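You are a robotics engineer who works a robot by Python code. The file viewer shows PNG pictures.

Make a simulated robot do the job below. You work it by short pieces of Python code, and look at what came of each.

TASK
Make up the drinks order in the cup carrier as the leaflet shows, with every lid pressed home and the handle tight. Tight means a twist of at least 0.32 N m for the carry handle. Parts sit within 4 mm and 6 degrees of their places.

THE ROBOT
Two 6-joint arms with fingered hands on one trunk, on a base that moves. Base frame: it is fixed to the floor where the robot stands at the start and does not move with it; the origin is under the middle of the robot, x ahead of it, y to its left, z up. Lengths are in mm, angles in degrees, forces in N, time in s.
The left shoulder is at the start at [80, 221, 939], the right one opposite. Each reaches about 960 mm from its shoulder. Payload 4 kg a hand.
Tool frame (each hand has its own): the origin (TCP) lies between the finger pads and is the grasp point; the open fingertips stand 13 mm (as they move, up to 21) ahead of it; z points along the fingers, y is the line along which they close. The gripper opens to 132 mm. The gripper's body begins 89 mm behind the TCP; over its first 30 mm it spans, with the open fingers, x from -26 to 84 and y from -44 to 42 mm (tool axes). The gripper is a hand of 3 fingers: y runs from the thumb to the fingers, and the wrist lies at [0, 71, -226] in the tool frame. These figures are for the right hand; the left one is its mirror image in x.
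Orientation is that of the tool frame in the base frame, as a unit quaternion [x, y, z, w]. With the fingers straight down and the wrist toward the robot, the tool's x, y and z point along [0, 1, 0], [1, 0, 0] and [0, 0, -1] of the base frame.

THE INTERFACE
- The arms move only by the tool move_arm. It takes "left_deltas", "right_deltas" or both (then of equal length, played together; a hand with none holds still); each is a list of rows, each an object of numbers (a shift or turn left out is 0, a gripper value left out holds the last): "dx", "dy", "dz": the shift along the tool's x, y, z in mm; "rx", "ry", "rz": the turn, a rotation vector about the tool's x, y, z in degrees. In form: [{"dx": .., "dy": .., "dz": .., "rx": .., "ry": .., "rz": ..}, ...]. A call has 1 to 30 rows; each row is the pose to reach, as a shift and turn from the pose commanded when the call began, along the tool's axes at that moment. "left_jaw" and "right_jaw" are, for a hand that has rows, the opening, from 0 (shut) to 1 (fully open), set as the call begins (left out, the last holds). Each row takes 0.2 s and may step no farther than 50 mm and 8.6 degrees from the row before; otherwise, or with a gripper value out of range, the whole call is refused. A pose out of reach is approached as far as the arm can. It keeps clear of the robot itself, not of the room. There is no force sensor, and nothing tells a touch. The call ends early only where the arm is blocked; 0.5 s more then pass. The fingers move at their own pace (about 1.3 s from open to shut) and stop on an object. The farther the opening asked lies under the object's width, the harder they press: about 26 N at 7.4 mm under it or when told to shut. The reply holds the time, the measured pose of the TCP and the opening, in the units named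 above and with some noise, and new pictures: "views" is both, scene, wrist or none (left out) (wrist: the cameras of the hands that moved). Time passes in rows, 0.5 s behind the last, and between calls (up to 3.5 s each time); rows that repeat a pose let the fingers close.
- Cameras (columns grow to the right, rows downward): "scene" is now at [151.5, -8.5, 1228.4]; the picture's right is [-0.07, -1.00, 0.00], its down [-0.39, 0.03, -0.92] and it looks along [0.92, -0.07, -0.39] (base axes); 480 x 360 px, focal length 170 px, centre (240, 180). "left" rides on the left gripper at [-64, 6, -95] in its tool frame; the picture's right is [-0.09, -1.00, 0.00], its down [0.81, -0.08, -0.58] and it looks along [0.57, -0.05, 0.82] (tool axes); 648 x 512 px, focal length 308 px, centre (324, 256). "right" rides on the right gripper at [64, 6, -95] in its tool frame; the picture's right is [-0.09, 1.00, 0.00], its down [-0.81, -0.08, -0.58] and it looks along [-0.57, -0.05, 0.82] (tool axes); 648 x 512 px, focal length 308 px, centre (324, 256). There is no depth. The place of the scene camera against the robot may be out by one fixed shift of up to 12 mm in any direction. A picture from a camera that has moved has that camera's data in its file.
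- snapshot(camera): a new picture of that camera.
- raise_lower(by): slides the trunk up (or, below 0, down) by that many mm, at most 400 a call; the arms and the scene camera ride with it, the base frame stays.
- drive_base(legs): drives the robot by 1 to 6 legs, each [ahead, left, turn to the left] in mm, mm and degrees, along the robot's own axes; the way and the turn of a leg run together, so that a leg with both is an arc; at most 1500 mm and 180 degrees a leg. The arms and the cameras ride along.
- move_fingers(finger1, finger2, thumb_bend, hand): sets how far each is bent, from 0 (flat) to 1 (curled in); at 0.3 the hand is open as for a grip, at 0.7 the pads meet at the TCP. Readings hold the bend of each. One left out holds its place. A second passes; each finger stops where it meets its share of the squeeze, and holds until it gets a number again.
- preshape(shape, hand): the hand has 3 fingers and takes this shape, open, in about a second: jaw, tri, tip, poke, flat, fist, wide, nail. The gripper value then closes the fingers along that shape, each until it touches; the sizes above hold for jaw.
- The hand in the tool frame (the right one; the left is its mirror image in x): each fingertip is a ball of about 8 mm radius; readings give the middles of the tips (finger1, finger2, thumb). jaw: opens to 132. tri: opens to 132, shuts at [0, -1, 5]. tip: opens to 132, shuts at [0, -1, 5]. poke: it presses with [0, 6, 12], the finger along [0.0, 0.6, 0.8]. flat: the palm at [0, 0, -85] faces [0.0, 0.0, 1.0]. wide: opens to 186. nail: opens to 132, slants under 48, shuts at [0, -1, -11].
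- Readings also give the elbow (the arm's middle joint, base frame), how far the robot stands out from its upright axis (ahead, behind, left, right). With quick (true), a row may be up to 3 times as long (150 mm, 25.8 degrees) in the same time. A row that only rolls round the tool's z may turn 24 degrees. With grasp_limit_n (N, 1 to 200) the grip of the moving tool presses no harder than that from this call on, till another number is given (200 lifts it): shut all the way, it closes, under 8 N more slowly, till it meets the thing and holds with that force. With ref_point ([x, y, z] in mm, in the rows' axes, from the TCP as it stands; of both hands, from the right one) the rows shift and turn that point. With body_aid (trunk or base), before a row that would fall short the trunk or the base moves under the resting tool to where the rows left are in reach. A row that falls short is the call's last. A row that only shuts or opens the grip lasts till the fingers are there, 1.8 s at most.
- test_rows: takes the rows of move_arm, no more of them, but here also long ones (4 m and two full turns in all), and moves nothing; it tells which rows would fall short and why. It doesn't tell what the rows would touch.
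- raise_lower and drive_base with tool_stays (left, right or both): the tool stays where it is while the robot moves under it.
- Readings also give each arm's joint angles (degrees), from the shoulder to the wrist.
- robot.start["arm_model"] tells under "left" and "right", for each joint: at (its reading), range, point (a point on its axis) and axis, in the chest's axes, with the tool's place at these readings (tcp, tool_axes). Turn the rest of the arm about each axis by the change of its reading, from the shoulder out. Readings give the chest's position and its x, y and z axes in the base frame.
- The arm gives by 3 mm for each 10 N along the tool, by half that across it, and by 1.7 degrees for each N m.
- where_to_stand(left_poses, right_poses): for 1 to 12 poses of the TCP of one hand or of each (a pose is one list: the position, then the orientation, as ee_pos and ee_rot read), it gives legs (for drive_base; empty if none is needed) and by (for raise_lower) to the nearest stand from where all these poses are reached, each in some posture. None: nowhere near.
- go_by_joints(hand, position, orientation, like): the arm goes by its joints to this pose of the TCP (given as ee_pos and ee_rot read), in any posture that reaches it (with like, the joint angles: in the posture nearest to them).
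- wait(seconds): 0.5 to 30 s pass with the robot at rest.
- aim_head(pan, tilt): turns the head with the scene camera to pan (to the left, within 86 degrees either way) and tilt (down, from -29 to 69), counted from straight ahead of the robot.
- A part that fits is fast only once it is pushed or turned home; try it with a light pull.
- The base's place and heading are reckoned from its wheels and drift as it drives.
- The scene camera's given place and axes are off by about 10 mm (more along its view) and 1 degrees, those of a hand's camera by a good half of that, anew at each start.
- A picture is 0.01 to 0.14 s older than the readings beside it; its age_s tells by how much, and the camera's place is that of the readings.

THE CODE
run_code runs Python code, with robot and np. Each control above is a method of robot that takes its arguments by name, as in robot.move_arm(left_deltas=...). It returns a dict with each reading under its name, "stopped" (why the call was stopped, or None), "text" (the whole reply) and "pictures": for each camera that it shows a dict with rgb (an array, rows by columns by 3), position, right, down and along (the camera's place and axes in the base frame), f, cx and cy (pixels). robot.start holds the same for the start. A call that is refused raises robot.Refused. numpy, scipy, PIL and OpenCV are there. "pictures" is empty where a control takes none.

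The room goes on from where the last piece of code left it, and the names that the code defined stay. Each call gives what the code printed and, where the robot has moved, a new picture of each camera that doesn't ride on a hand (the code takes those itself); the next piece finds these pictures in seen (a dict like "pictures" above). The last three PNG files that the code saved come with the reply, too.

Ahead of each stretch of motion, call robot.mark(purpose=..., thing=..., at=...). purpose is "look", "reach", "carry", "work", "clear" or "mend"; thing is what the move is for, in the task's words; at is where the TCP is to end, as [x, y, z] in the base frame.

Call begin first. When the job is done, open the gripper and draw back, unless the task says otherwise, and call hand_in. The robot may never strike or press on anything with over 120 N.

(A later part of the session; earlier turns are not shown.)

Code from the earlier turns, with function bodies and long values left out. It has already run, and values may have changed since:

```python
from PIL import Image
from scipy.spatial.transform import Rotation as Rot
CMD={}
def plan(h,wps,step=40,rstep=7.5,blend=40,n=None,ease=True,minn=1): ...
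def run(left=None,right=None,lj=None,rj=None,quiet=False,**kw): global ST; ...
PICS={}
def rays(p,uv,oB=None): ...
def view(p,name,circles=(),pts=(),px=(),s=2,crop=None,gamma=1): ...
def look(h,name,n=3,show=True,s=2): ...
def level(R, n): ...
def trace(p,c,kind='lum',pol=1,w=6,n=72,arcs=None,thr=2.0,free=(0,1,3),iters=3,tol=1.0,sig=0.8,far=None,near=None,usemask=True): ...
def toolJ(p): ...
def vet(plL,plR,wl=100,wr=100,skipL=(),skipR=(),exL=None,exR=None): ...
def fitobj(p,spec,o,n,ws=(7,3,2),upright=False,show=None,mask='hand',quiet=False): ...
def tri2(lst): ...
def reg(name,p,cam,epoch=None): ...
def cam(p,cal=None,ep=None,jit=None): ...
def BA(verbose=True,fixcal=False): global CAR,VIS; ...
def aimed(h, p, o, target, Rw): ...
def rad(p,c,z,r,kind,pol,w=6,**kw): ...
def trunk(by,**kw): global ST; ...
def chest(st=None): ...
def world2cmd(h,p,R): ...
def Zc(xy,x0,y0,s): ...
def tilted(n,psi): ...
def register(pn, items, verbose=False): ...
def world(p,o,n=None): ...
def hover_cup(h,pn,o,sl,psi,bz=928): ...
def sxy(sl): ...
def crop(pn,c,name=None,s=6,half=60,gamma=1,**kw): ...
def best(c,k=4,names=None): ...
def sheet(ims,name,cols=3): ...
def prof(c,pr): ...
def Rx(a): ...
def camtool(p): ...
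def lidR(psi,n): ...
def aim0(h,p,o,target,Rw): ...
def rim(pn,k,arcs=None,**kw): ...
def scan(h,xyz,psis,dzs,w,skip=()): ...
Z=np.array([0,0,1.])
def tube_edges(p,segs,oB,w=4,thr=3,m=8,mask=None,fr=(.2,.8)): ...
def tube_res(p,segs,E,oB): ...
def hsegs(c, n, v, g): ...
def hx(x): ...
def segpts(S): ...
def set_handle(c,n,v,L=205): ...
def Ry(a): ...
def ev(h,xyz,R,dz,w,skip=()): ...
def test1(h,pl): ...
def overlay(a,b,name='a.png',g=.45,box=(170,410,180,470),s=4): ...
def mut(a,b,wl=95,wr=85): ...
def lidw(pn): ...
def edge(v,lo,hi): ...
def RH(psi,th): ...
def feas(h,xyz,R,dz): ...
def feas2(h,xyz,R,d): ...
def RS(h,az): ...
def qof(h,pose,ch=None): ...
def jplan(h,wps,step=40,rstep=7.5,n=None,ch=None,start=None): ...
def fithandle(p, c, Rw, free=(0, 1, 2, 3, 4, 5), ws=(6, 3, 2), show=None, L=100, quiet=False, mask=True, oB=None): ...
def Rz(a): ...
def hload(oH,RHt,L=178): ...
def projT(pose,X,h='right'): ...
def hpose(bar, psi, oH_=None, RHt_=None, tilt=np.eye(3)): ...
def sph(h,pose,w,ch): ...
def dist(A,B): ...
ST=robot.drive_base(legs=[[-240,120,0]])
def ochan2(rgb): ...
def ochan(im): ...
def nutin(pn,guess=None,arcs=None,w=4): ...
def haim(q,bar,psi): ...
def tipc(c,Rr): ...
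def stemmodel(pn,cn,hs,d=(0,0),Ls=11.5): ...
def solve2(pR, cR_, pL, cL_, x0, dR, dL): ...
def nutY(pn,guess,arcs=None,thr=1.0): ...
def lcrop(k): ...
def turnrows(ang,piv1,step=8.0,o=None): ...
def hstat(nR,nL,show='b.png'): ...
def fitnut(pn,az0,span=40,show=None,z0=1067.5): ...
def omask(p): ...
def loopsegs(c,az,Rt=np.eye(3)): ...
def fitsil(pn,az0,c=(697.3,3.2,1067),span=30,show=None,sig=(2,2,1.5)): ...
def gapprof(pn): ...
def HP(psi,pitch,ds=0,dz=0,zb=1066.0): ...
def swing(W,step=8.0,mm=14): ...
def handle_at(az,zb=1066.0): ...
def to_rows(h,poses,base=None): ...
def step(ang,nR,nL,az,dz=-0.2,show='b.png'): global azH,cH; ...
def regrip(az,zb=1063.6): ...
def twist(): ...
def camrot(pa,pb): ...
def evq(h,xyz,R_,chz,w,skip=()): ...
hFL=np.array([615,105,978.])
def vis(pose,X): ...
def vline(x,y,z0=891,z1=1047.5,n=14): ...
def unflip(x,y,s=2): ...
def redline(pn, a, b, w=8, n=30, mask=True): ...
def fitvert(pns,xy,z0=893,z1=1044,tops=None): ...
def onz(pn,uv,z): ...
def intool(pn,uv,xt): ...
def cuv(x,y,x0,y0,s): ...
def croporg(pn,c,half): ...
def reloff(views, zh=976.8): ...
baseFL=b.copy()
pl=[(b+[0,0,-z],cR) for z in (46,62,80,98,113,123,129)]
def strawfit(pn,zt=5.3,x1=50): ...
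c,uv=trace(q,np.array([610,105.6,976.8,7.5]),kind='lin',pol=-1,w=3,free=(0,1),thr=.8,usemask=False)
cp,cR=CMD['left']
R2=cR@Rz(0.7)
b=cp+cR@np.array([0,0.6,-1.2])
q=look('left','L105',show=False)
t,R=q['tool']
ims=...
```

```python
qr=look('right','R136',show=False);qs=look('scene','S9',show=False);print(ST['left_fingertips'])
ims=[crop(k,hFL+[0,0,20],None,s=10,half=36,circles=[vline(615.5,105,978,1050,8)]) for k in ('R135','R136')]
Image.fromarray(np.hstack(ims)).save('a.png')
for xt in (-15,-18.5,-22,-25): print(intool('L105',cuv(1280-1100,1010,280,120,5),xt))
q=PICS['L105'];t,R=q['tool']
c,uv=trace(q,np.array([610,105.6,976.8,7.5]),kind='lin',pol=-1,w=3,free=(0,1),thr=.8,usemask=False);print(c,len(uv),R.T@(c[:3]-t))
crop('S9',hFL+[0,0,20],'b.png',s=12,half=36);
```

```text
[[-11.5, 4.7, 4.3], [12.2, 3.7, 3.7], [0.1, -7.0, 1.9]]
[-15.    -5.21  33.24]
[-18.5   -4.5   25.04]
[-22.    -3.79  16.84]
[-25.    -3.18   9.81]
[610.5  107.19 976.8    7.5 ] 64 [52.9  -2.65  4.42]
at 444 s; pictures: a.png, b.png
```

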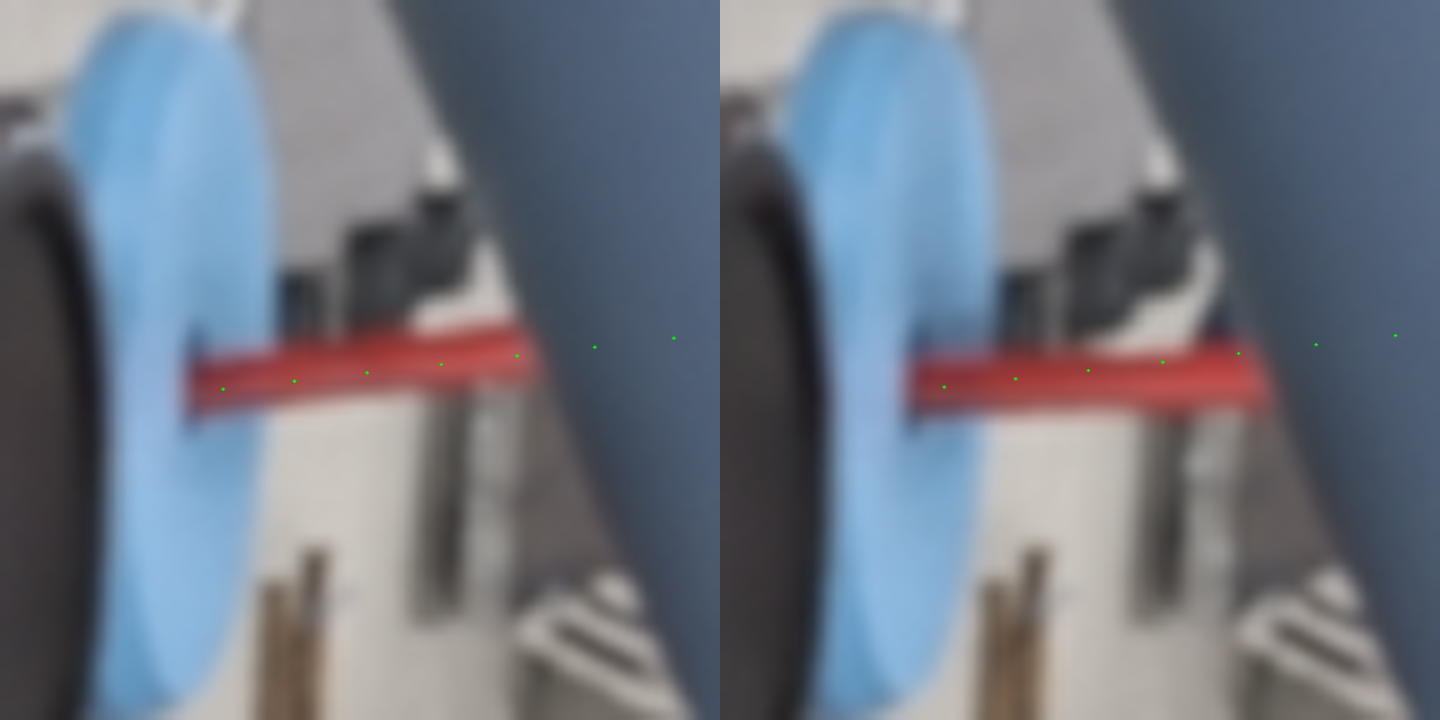

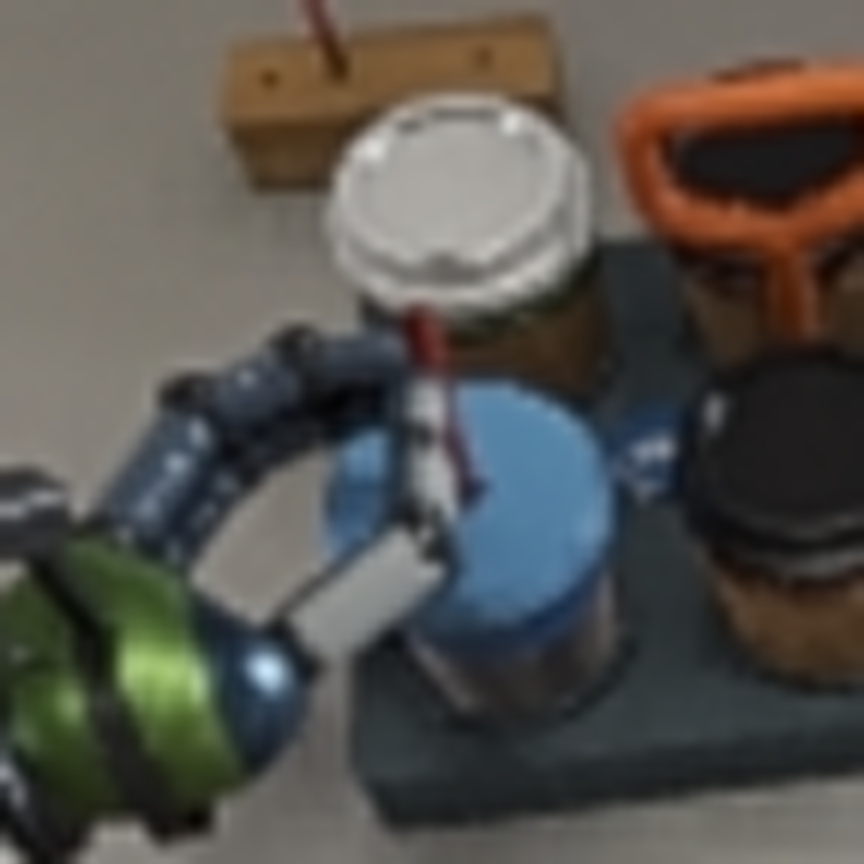

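```python
robot.mark(purpose='mend',thing='straw in the front left blue lid',at=[615.0,105.0,1032.0])
run([CMD['left']],None,lj=0.16)
q=look('left','L106',show=False);qr=look('right','R137',show=False);t,R=q['tool']
ims=[crop(k,hFL+[0,0,20],None,s=10,half=36,circles=[vline(615.5,105,978,1050,8)]) for k in ('R135','R137')]
Image.fromarray(np.hstack(ims)).save('a.png')
ims=[view(PICS[pn],None,crop=(280,120,390,330),s=5) for pn in ('L104','L105','L106')]
Image.fromarray(np.hstack(ims)).save('b.png');print(ST['left_grip_width'],ST['left_fingertips'])
```

```text
left cmd [ 611.79  110.65 1027.04] d cam [-4.35  0.16  3.02] d rd [-6.09  0.75  3.16] rot d [-0.2  -0.22  0.2 ] [-0.19 -0.31  0.2 ] w 21.9 q [ 18.2  -5.3 121.8  91.8 -94.8  26.1]
21.9 [[-12.2, 17.3, 4.5], [11.9, 19.0, 4.9], [0.4, -20.0, 3.4]]
at 445 s; pictures: scene, a.png, b.png
```

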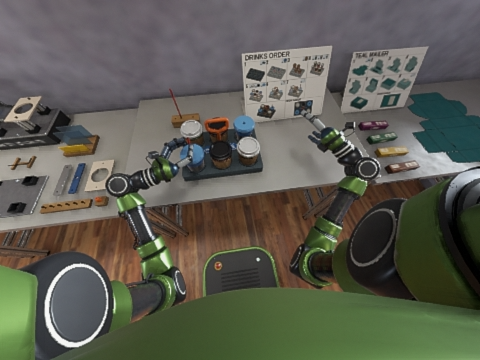

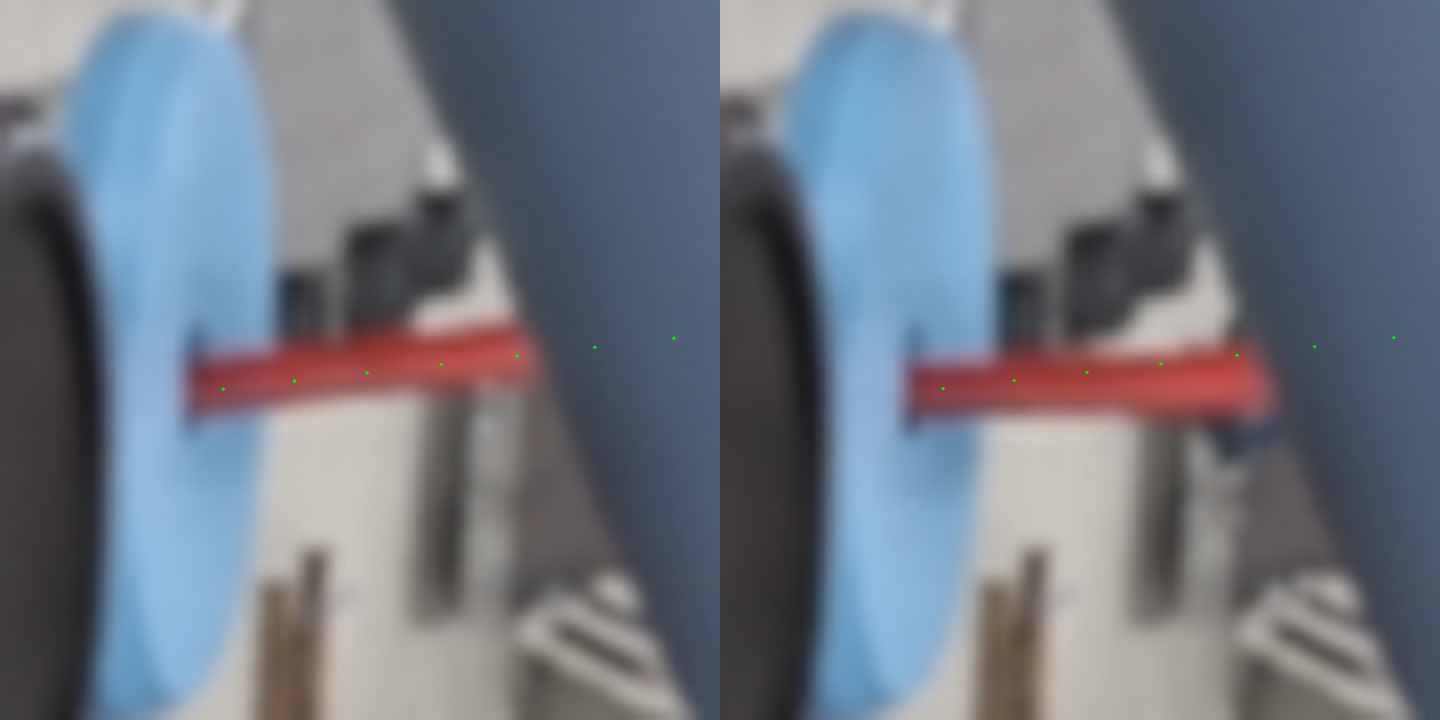

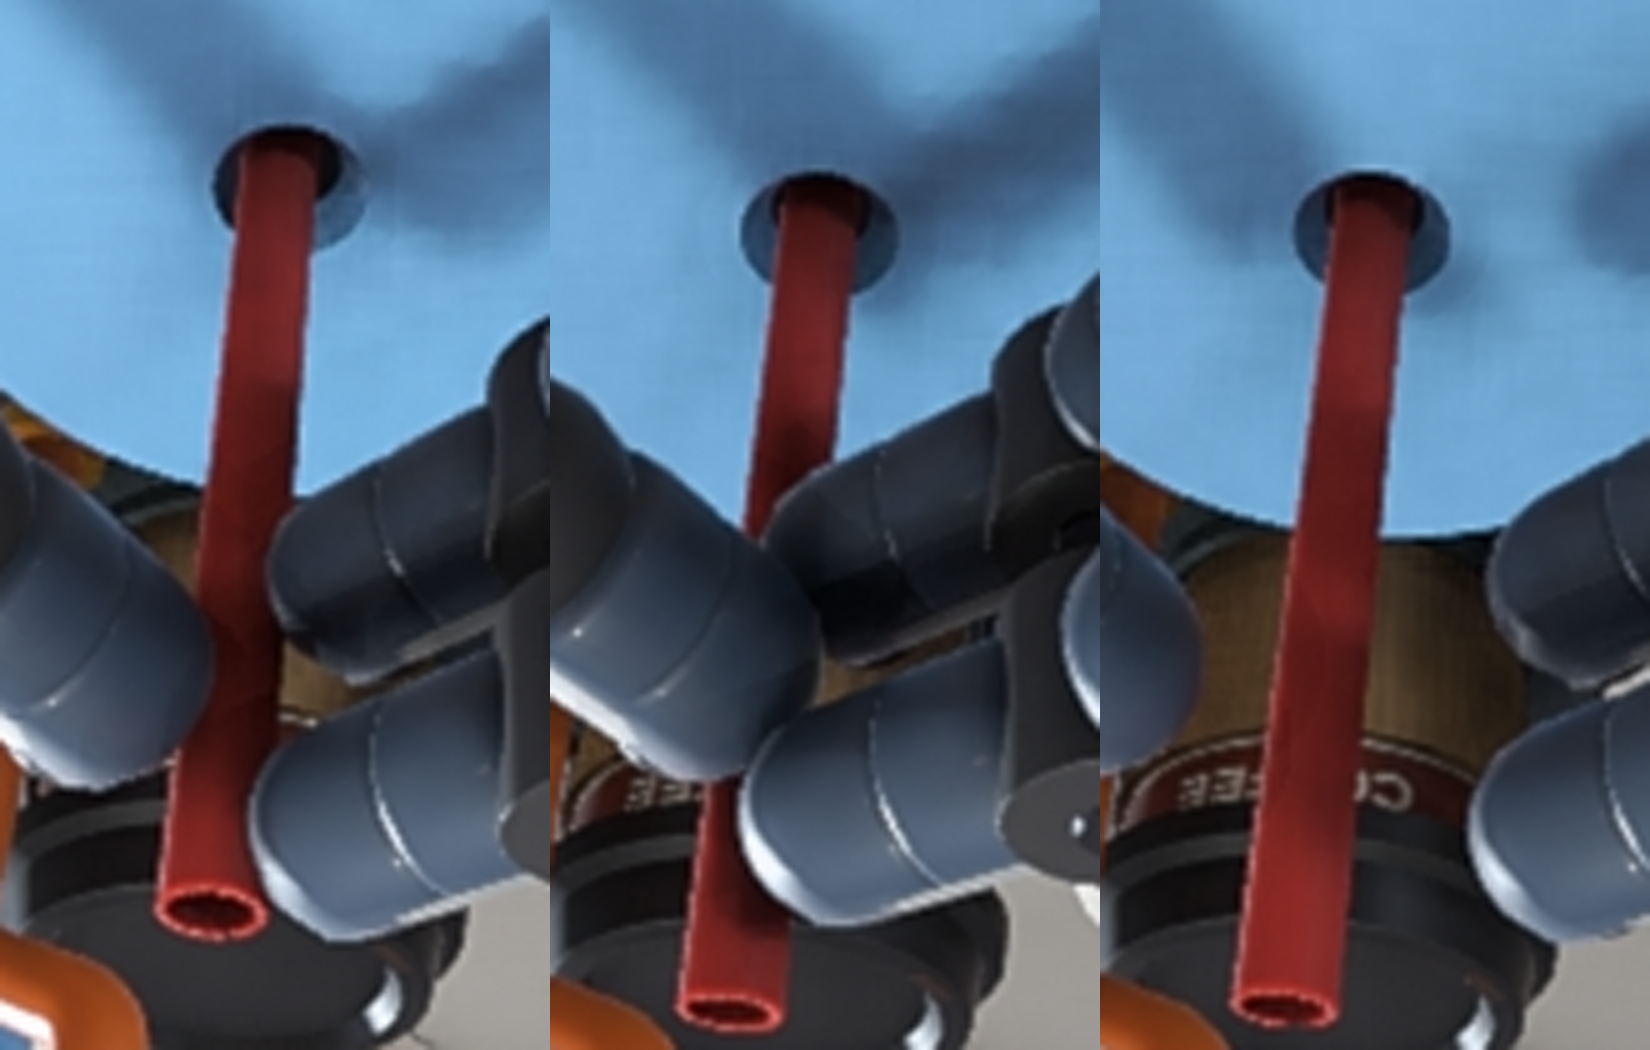

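```python
def strawdir(views,lean0=(0,0),verbose=True):
    # views: (picture, foot xy guess, z from, z to). Each view gives the plane through the straw; the direction is common.
    Ns=[]
    for pn,xy,z0,z1 in views:
        a=np.r_[xy,976.8];dv=np.r_[np.tan(np.radians(lean0)),1];uv=redline(pn,a+dv*(z0-976.8),a+dv*(z1-976.8),w=6,n=40);o,D=rays(PICS[pn],uv,cam(PICS[pn]));D=D/np.linalg.norm(D,axis=1)[:,None]
        for it in range(3):
            n=np.linalg.svd(D)[2][-1];r=np.abs(D@n);D=D[r<max(2.5*np.median(r),.3/308)]
        Ns.append(n)
        if verbose: print(pn,len(D),'lean seen %.2f'%np.degrees(np.arcsin(n[2]/np.hypot(n[0],n[1]))),'towards',-n[:2]/np.hypot(n[0],n[1]))
    if len(Ns)>1:
        d=np.cross(Ns[0],Ns[1]) if len(Ns)==2 else np.linalg.svd(np.array(Ns))[2][-1];d=d/d[2];print('lean deg',np.degrees(np.arctan(d[:2])));return d/np.linalg.norm(d)
strawdir([('L103',[610,106],985,1110),('R135',[615.5,105],982,1020)])
dS=strawdir([('L106',[610.2,107],982,1048),('R137',[615.5,105],982,1020)],lean0=(4.5,-2.5))
q=PICS['L106'];t,R=q['tool'];c,uv=trace(q,np.array([610,106.6,976.8,7.5]),kind='lin',pol=-1,w=3,free=(0,1),thr=.8,usemask=False);hT=R.T@(c[:3]-t);dT=R.T@dS;print(hT,dT,np.degrees(np.arctan2(dT[2],-dT[0])))
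o_,D_=rays(q,np.array([cuv(1285-1100,1006,280,120,5)]),cam(q));o_=R.T@(o_-t);D_=R.T@D_[0]
a=hT+[0,0,1.0];s=np.linalg.lstsq(np.c_[dT,-D_],o_-a,rcond=None)[0];top=a+dT*s[0];print('top in tool',top,'world z',(t+R@top)[2])
```

```text
L103 35 lean seen 0.03 towards [0.53 0.84]
R135 39 lean seen 1.53 towards [1.   0.04]
lean deg [ 1.57 -0.96]
L106 40 lean seen -0.47 towards [0.54 0.84]
R137 33 lean seen 6.34 towards [1.   0.02]
lean deg [ 6.41 -4.71]
[53.22 -2.44  4.52] [-0.99 -0.01  0.13] 7.686981971548956
top in tool [-22.15  -3.02  15.7 ] world z 1052.1179872001362
at 445 s; pictures: none, as the robot has not moved
```

```python
q=PICS['L106'];t,R=q['tool'];Rn=R@Ry(7.3);gp=t+R@(top-19*dT)
g=aim0('left',q,np.array([0,-1.0,3.6]),gp,Rn);print(g[0])
pl=plan('left',[g],step=6,rstep=4,minn=2);print(len(pl),test1('left',pl))
run(pl,None)
q=look('left','L107',show=False);t,R=q['tool']
c,uv=trace(q,np.array([610,106.6,976.8,7.5]),kind='lin',pol=-1,w=4,free=(0,1),thr=.8,usemask=False);print(R.T@(c[:3]-t),len(uv))
view(q,'b.png',circles=[np.linspace(t+R@[-19,-1,3.6],t+R@[57,-1,3.6],8)],px=[uv],crop=(260,110,410,330),s=5);
```

```text
[ 619.33  104.42 1030.76]
4 ok
left cmd [ 619.33  104.42 1030.76] d cam [-6.51 -1.13  2.02] d rd [-4.93 -1.32  4.54] rot d [-0.04 -0.29  0.24] [-0.07 -0.29  0.19] w 21.9 q [ 16.4  -2.4 124.8  86.7 -96.3  36.2]
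[56.12 -0.68  2.62] 60
at 446 s; pictures: scene, b.png
```

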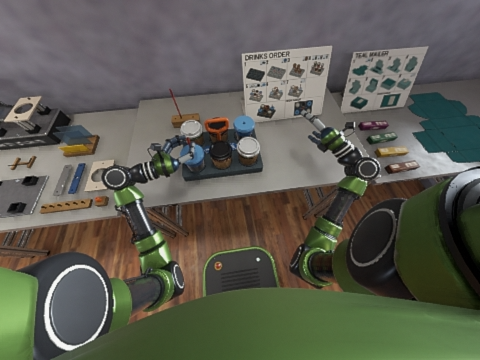

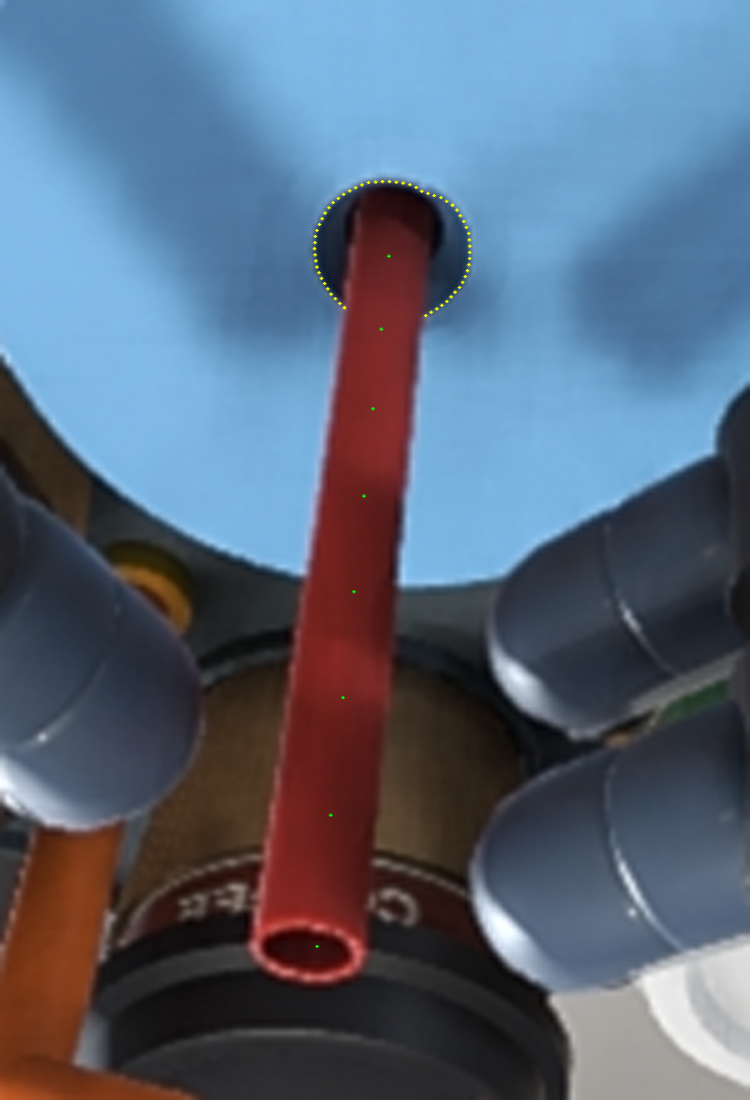

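```python
run([CMD['left']],None,lj=0.0,grasp_limit_n=5);print(ST['left_fingertips'])
q=look('left','L108',show=False);t,R=q['tool'];k=strawfit('L108',zt=3.7,x1=46)
c,uv=trace(q,np.array([610,106.6,976.8,7.5]),kind='lin',pol=-1,w=4,free=(0,1),thr=.8,usemask=False);hT=R.T@(c[:3]-t);print(hT)
view(q,'b.png',circles=[np.linspace(t+R@[-19,-1,3.6],t+R@[57,-1,3.6],8)],px=[uv],crop=(260,110,410,330),s=5);
```

```text
left cmd [ 619.33  104.42 1030.76] d cam [-6.54 -1.14  2.14] d rd [-4.93 -1.22  4.64] rot d [ 0.06 -0.28  0.21] [-0.07 -0.29  0.19] w 5.3 q [ 16.4  -2.4 124.9  86.6 -96.4  36.2]
[[-11.6, 8.7, 4.7], [11.9, 9.0, 4.7], [0.1, -11.6, 2.7]]
L108 39 y at TCP -1.69 slope deg -0.45 rms 0.50
[56.2  -0.82  2.85]
at 448 s; pictures: scene, b.png
```

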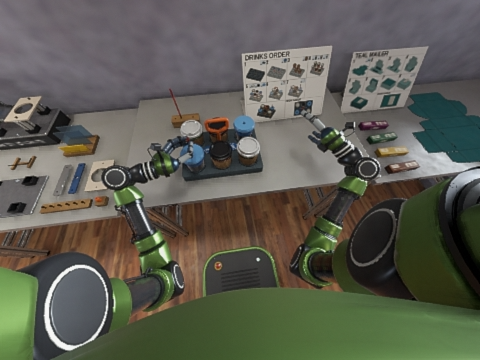

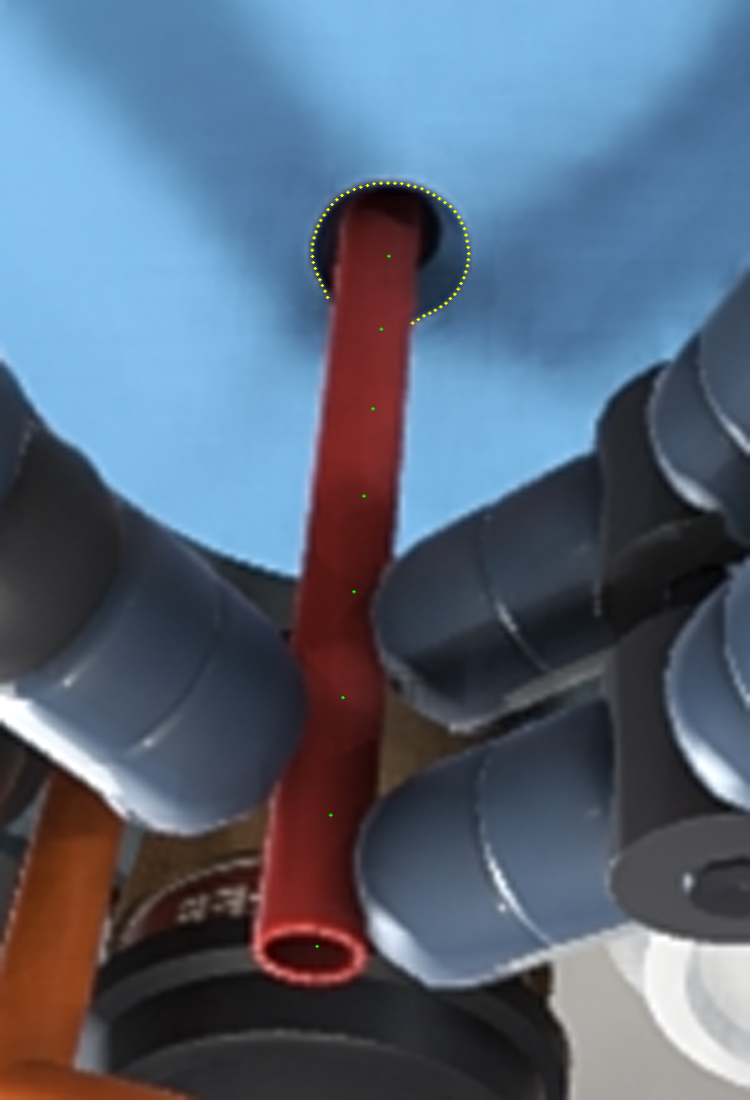

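```python
q=PICS['L108'];t,R=q['tool'];o=np.array([56.2,-2.1,3.8]);nS=np.array([-1,0.008,0.]);Rv=level(R,nS)
g=aim0('left',q,o,c[:3]+[0,0,1.6],Rv);cp,cR=CMD['left'];pv0=cp+cR@o;pv1=g[0]+g[1]@o;rv=Rot.from_matrix(g[1]@cR.T).as_rotvec();print(np.degrees(rv),pv1-pv0)
pl=[]
for u,up in ((0.1,1.8),(0.4,1.8),(0.7,1.3),(0.92,0.6),(1,0)):
    Rr=Rot.from_rotvec(rv*u).as_matrix()@cR;pl.append((pv0+(pv1-pv0)*np.array([min(1,u*2),min(1,u*2),u])+[0,0,up]-Rr@o,Rr))
run(pl,None)
q=look('left','L109',show=False);qr=look('right','R138',show=False);t,R=q['tool'];k=strawfit('L109',zt=3.7,x1=46)
c,uv=trace(q,np.array([610,106.6,976.8,7.5]),kind='lin',pol=-1,w=4,free=(0,1),thr=.8,usemask=False);print(R.T@(c[:3]-t),ST['left_grip_width'],t)
view(q,'b.png',circles=[np.linspace(t+R@[-19,-1.5,3.7],t+R@[57,-2.1,3.7],8)],px=[uv],crop=(260,110,410,330),s=5)
strawdir([('L109',c[:2],982,1048),('R138',[615.5,105],982,1020)])
ims=[crop(k,hFL+[0,0,20],None,s=10,half=36,circles=[vline(615.5,105,978,1050,8)]) for k in ('R135','R138')]
Image.fromarray(np.hstack(ims)).save('a.png')
```

```text
[-3.96 -6.43  0.  ] [-0.23  1.57  1.71]
left cmd [ 612.78  109.88 1032.48] d cam [-5.29  0.36  1.93] d rd [-5.28  1.12  4.22] rot d [ 0.07 -0.32  0.07] [ 0.07 -0.33  0.08] w 5.4 q [ 18.   -4.8 122.2  92.1 -94.6  26.9]
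L109 40 y at TCP -1.92 slope deg -0.08 rms 0.54
[57.59 -2.36  2.08] 5.4 [ 607.49  110.24 1034.41]
L109 24 lean seen -0.34 towards [0.54 0.84]
R138 39 lean seen 0.81 towards [1.   0.05]
lean deg [ 0.86 -0.96]
at 449 s; pictures: scene, b.png, a.png
```

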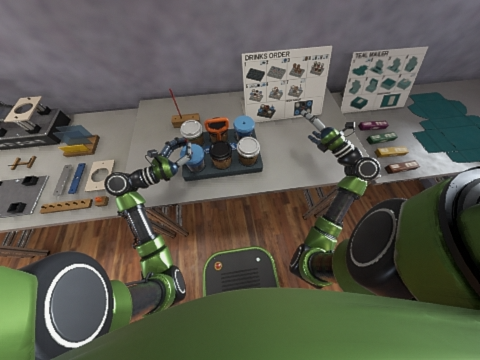

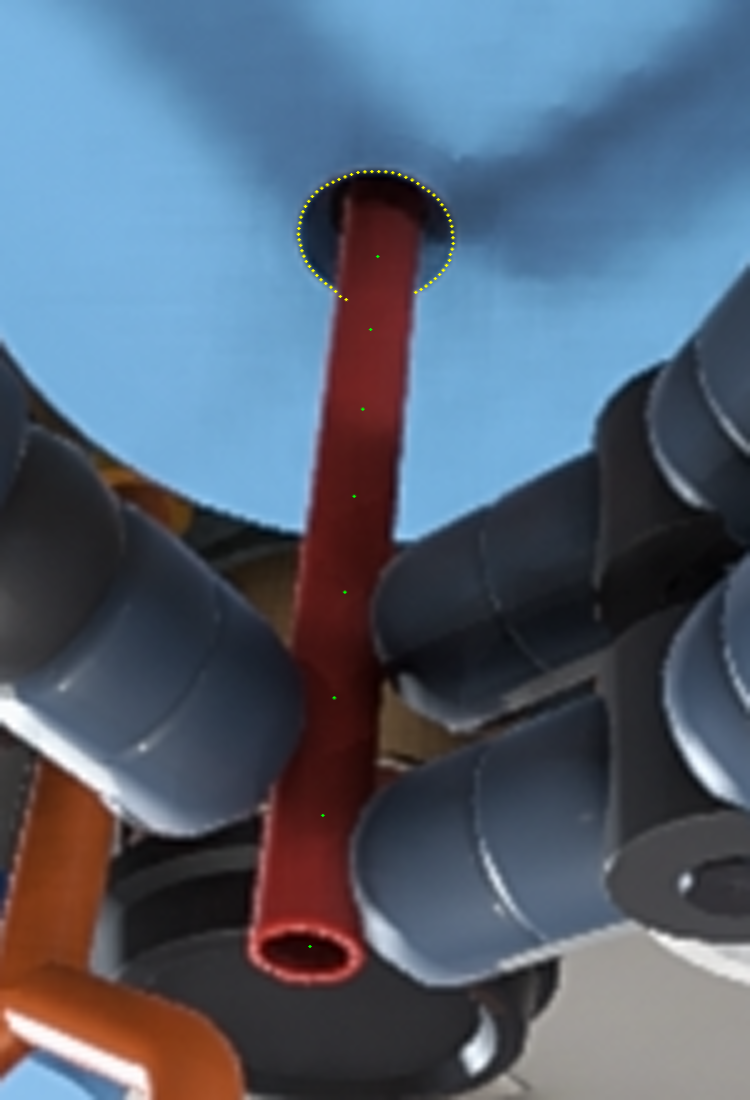

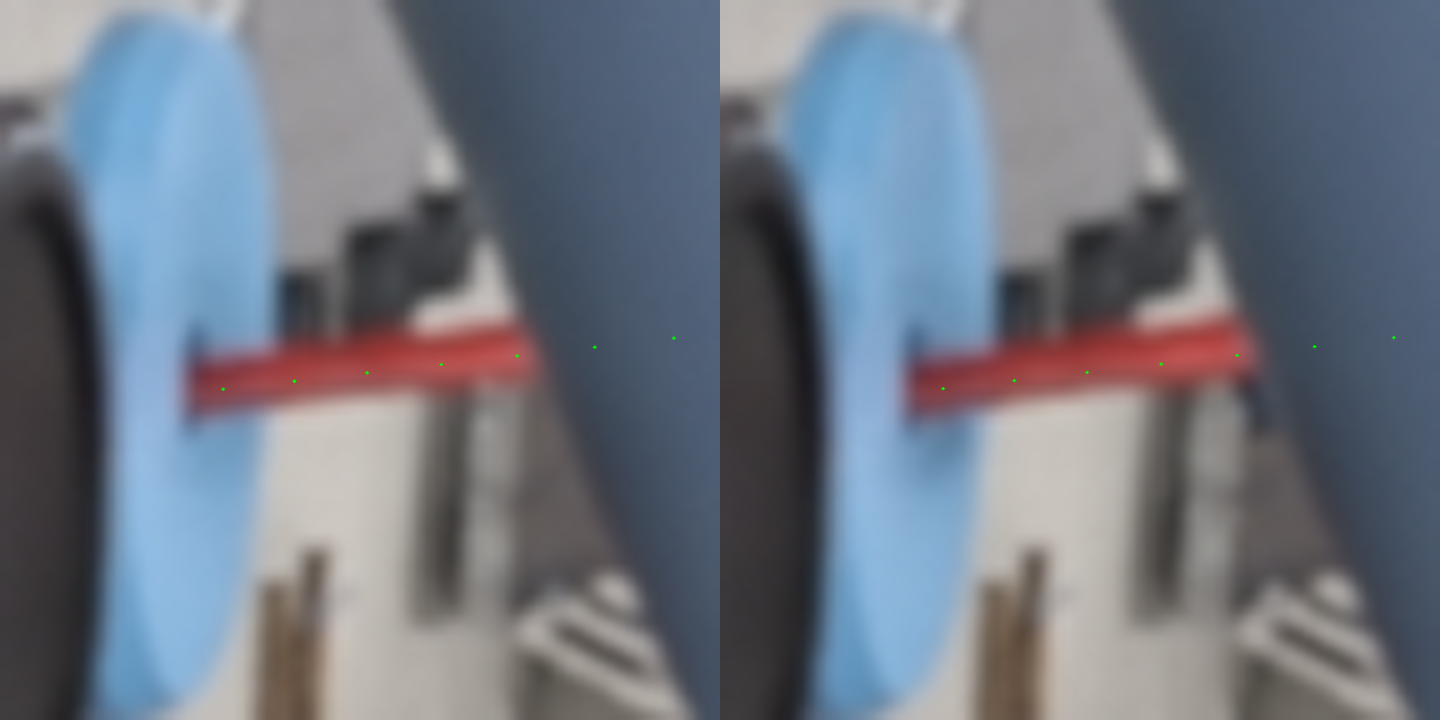

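```python
robot.mark(purpose='clear',thing='straw',at=[float(v) for v in CMD['left'][0]])
run(left=[CMD['left']],lj=0.2)
look('left','L110');look('right','R139');look('scene','S10')
print(ST['left_grip_width'])
strawdir([('L110',(610,106.5),985,1050),('R139',(615,105),985,1020)])
```

```text
left cmd [ 612.78  109.88 1032.48] d cam [-5.15  0.13  1.58] d rd [-5.18  0.92  3.92] rot d [ 0.08 -0.29  0.05] [ 0.09 -0.25  0.06] w 25.4 q [ 18.   -4.8 122.2  92.1 -94.6  26.9]
25.4
L110 40 lean seen 0.06 towards [0.53 0.85]
R139 34 lean seen 2.99 towards [1.   0.04]
lean deg [ 3.06 -1.87]
at 451 s; pictures: scene, l.png, r.png, s.png
```

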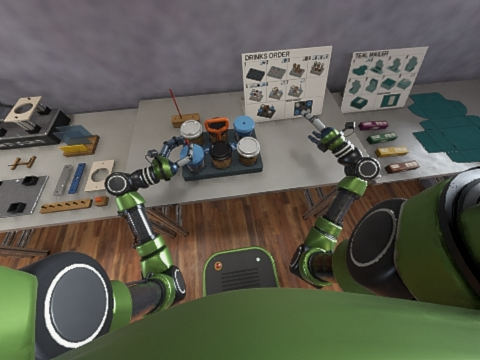

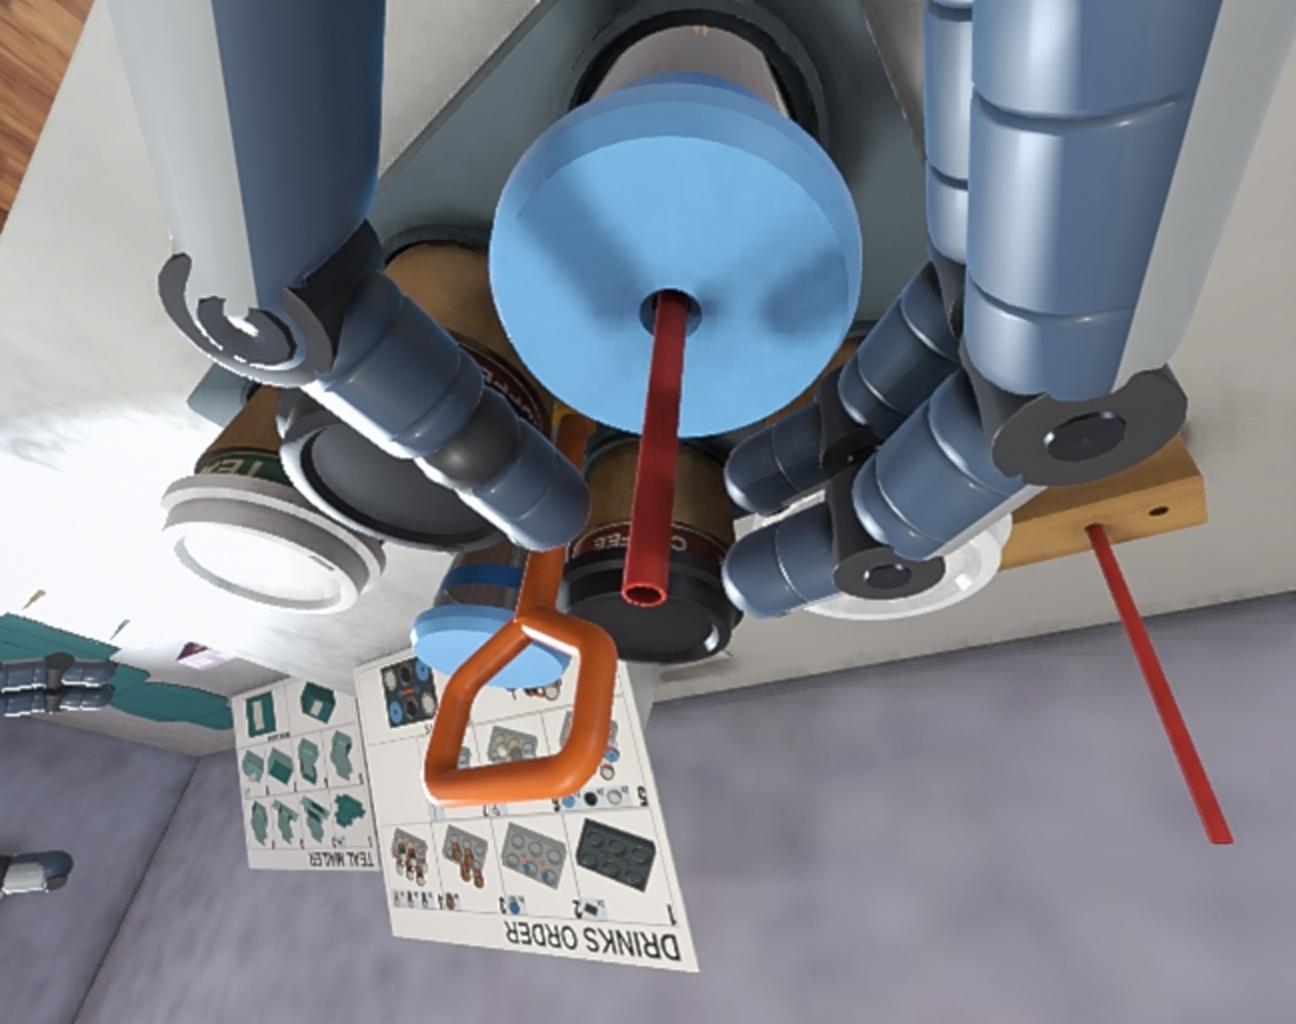

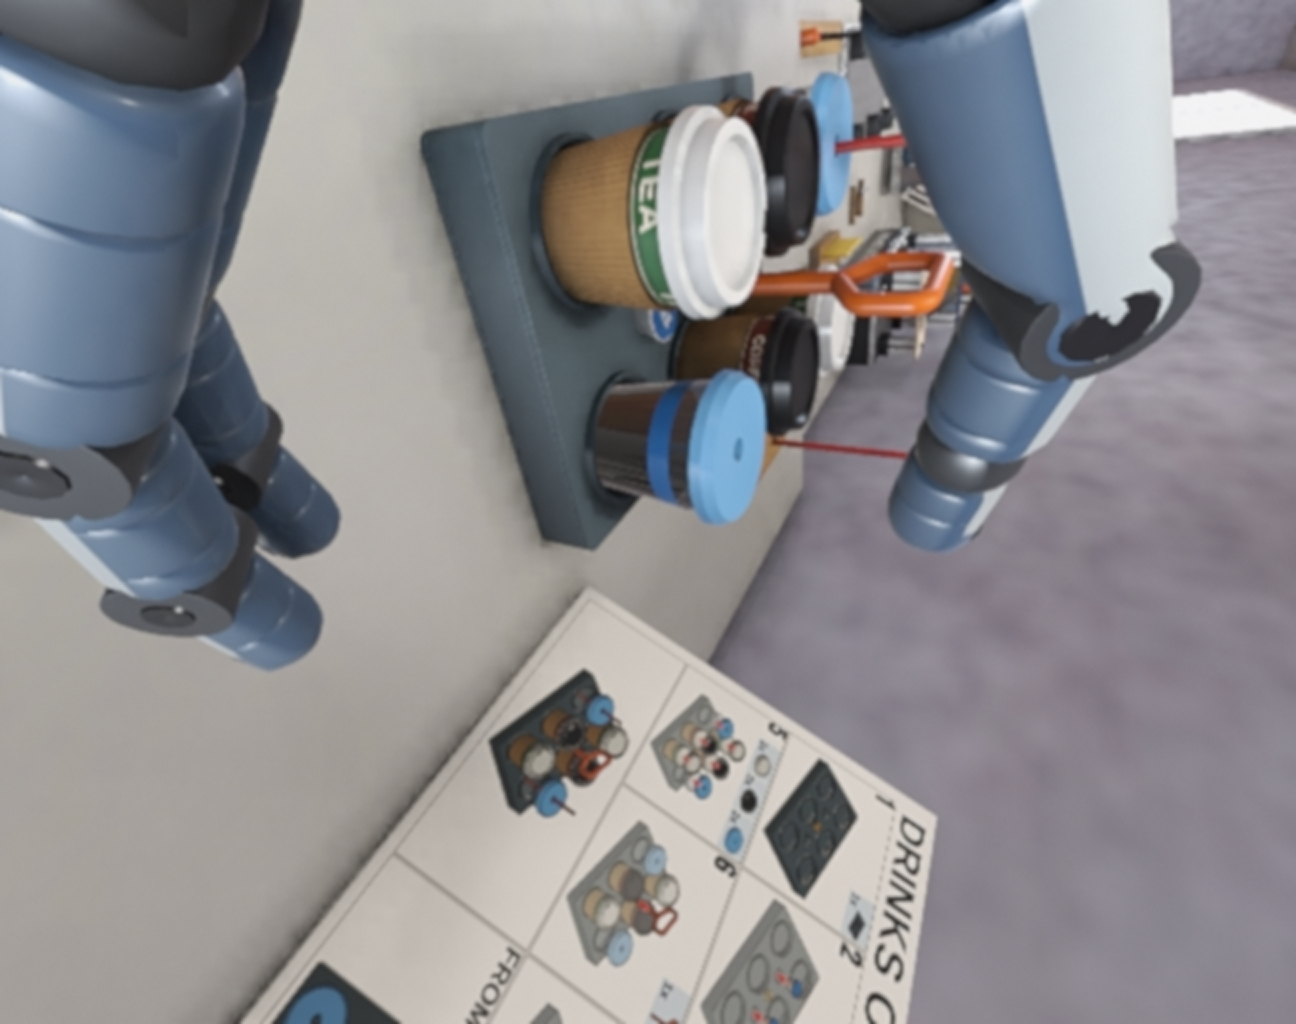

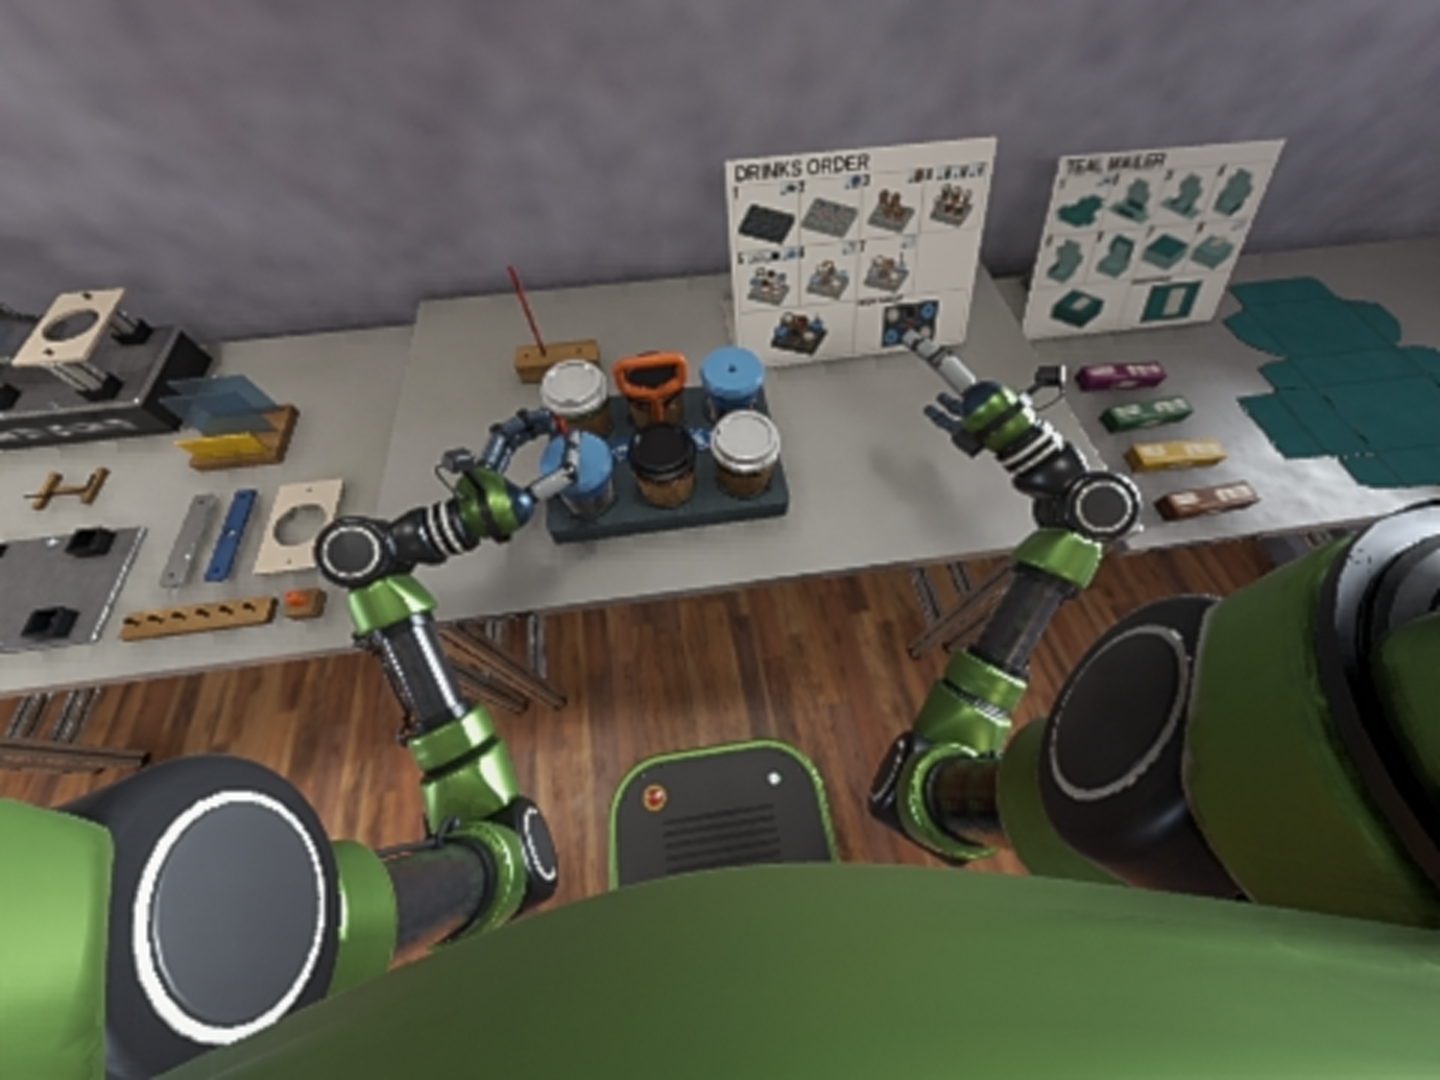

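```python
strawdir([('L109',(610,106.5),985,1015),('R138',(615,105),985,1020)])
d1=strawdir([('L110',(610,106.5),985,1050),('R139',(615,105),985,1020)])
q=PICS['L110']
h=trace(q,[610,106.5,976.8,7.5],kind='lin',pol=-1,w=4,free=(0,1),thr=.8,usemask=False);print(h[0] if isinstance(h,tuple) else h)
a=crop('L110',[610,106.5,985],s=7,half=55);b=crop('L109',[610,106.5,985],s=7,half=55)
Image.fromarray(np.hstack([b,a])).save('a.png')
a=crop('R139',[615,105,990],s=12,half=32);b=crop('R138',[615,105,990],s=12,half=32)
Image.fromarray(np.hstack([b,a])).save('b.png')
a=crop('L110',[610,106.5,1054],s=9,half=40,name='c.png');print(croporg('L110',[610,106.5,1054],40))
```

```text
L109 40 lean seen -0.62 towards [0.54 0.84]
R138 29 lean seen 2.11 towards [1.   0.04]
lean deg [ 2.2  -2.16]
L110 40 lean seen 0.06 towards [0.53 0.85]
R139 34 lean seen 2.99 towards [1.   0.04]
lean deg [ 3.06 -1.87]
[608.47 107.52 976.8    7.5 ]
(280, 261)
at 451 s; pictures: a.png, b.png, c.png
```

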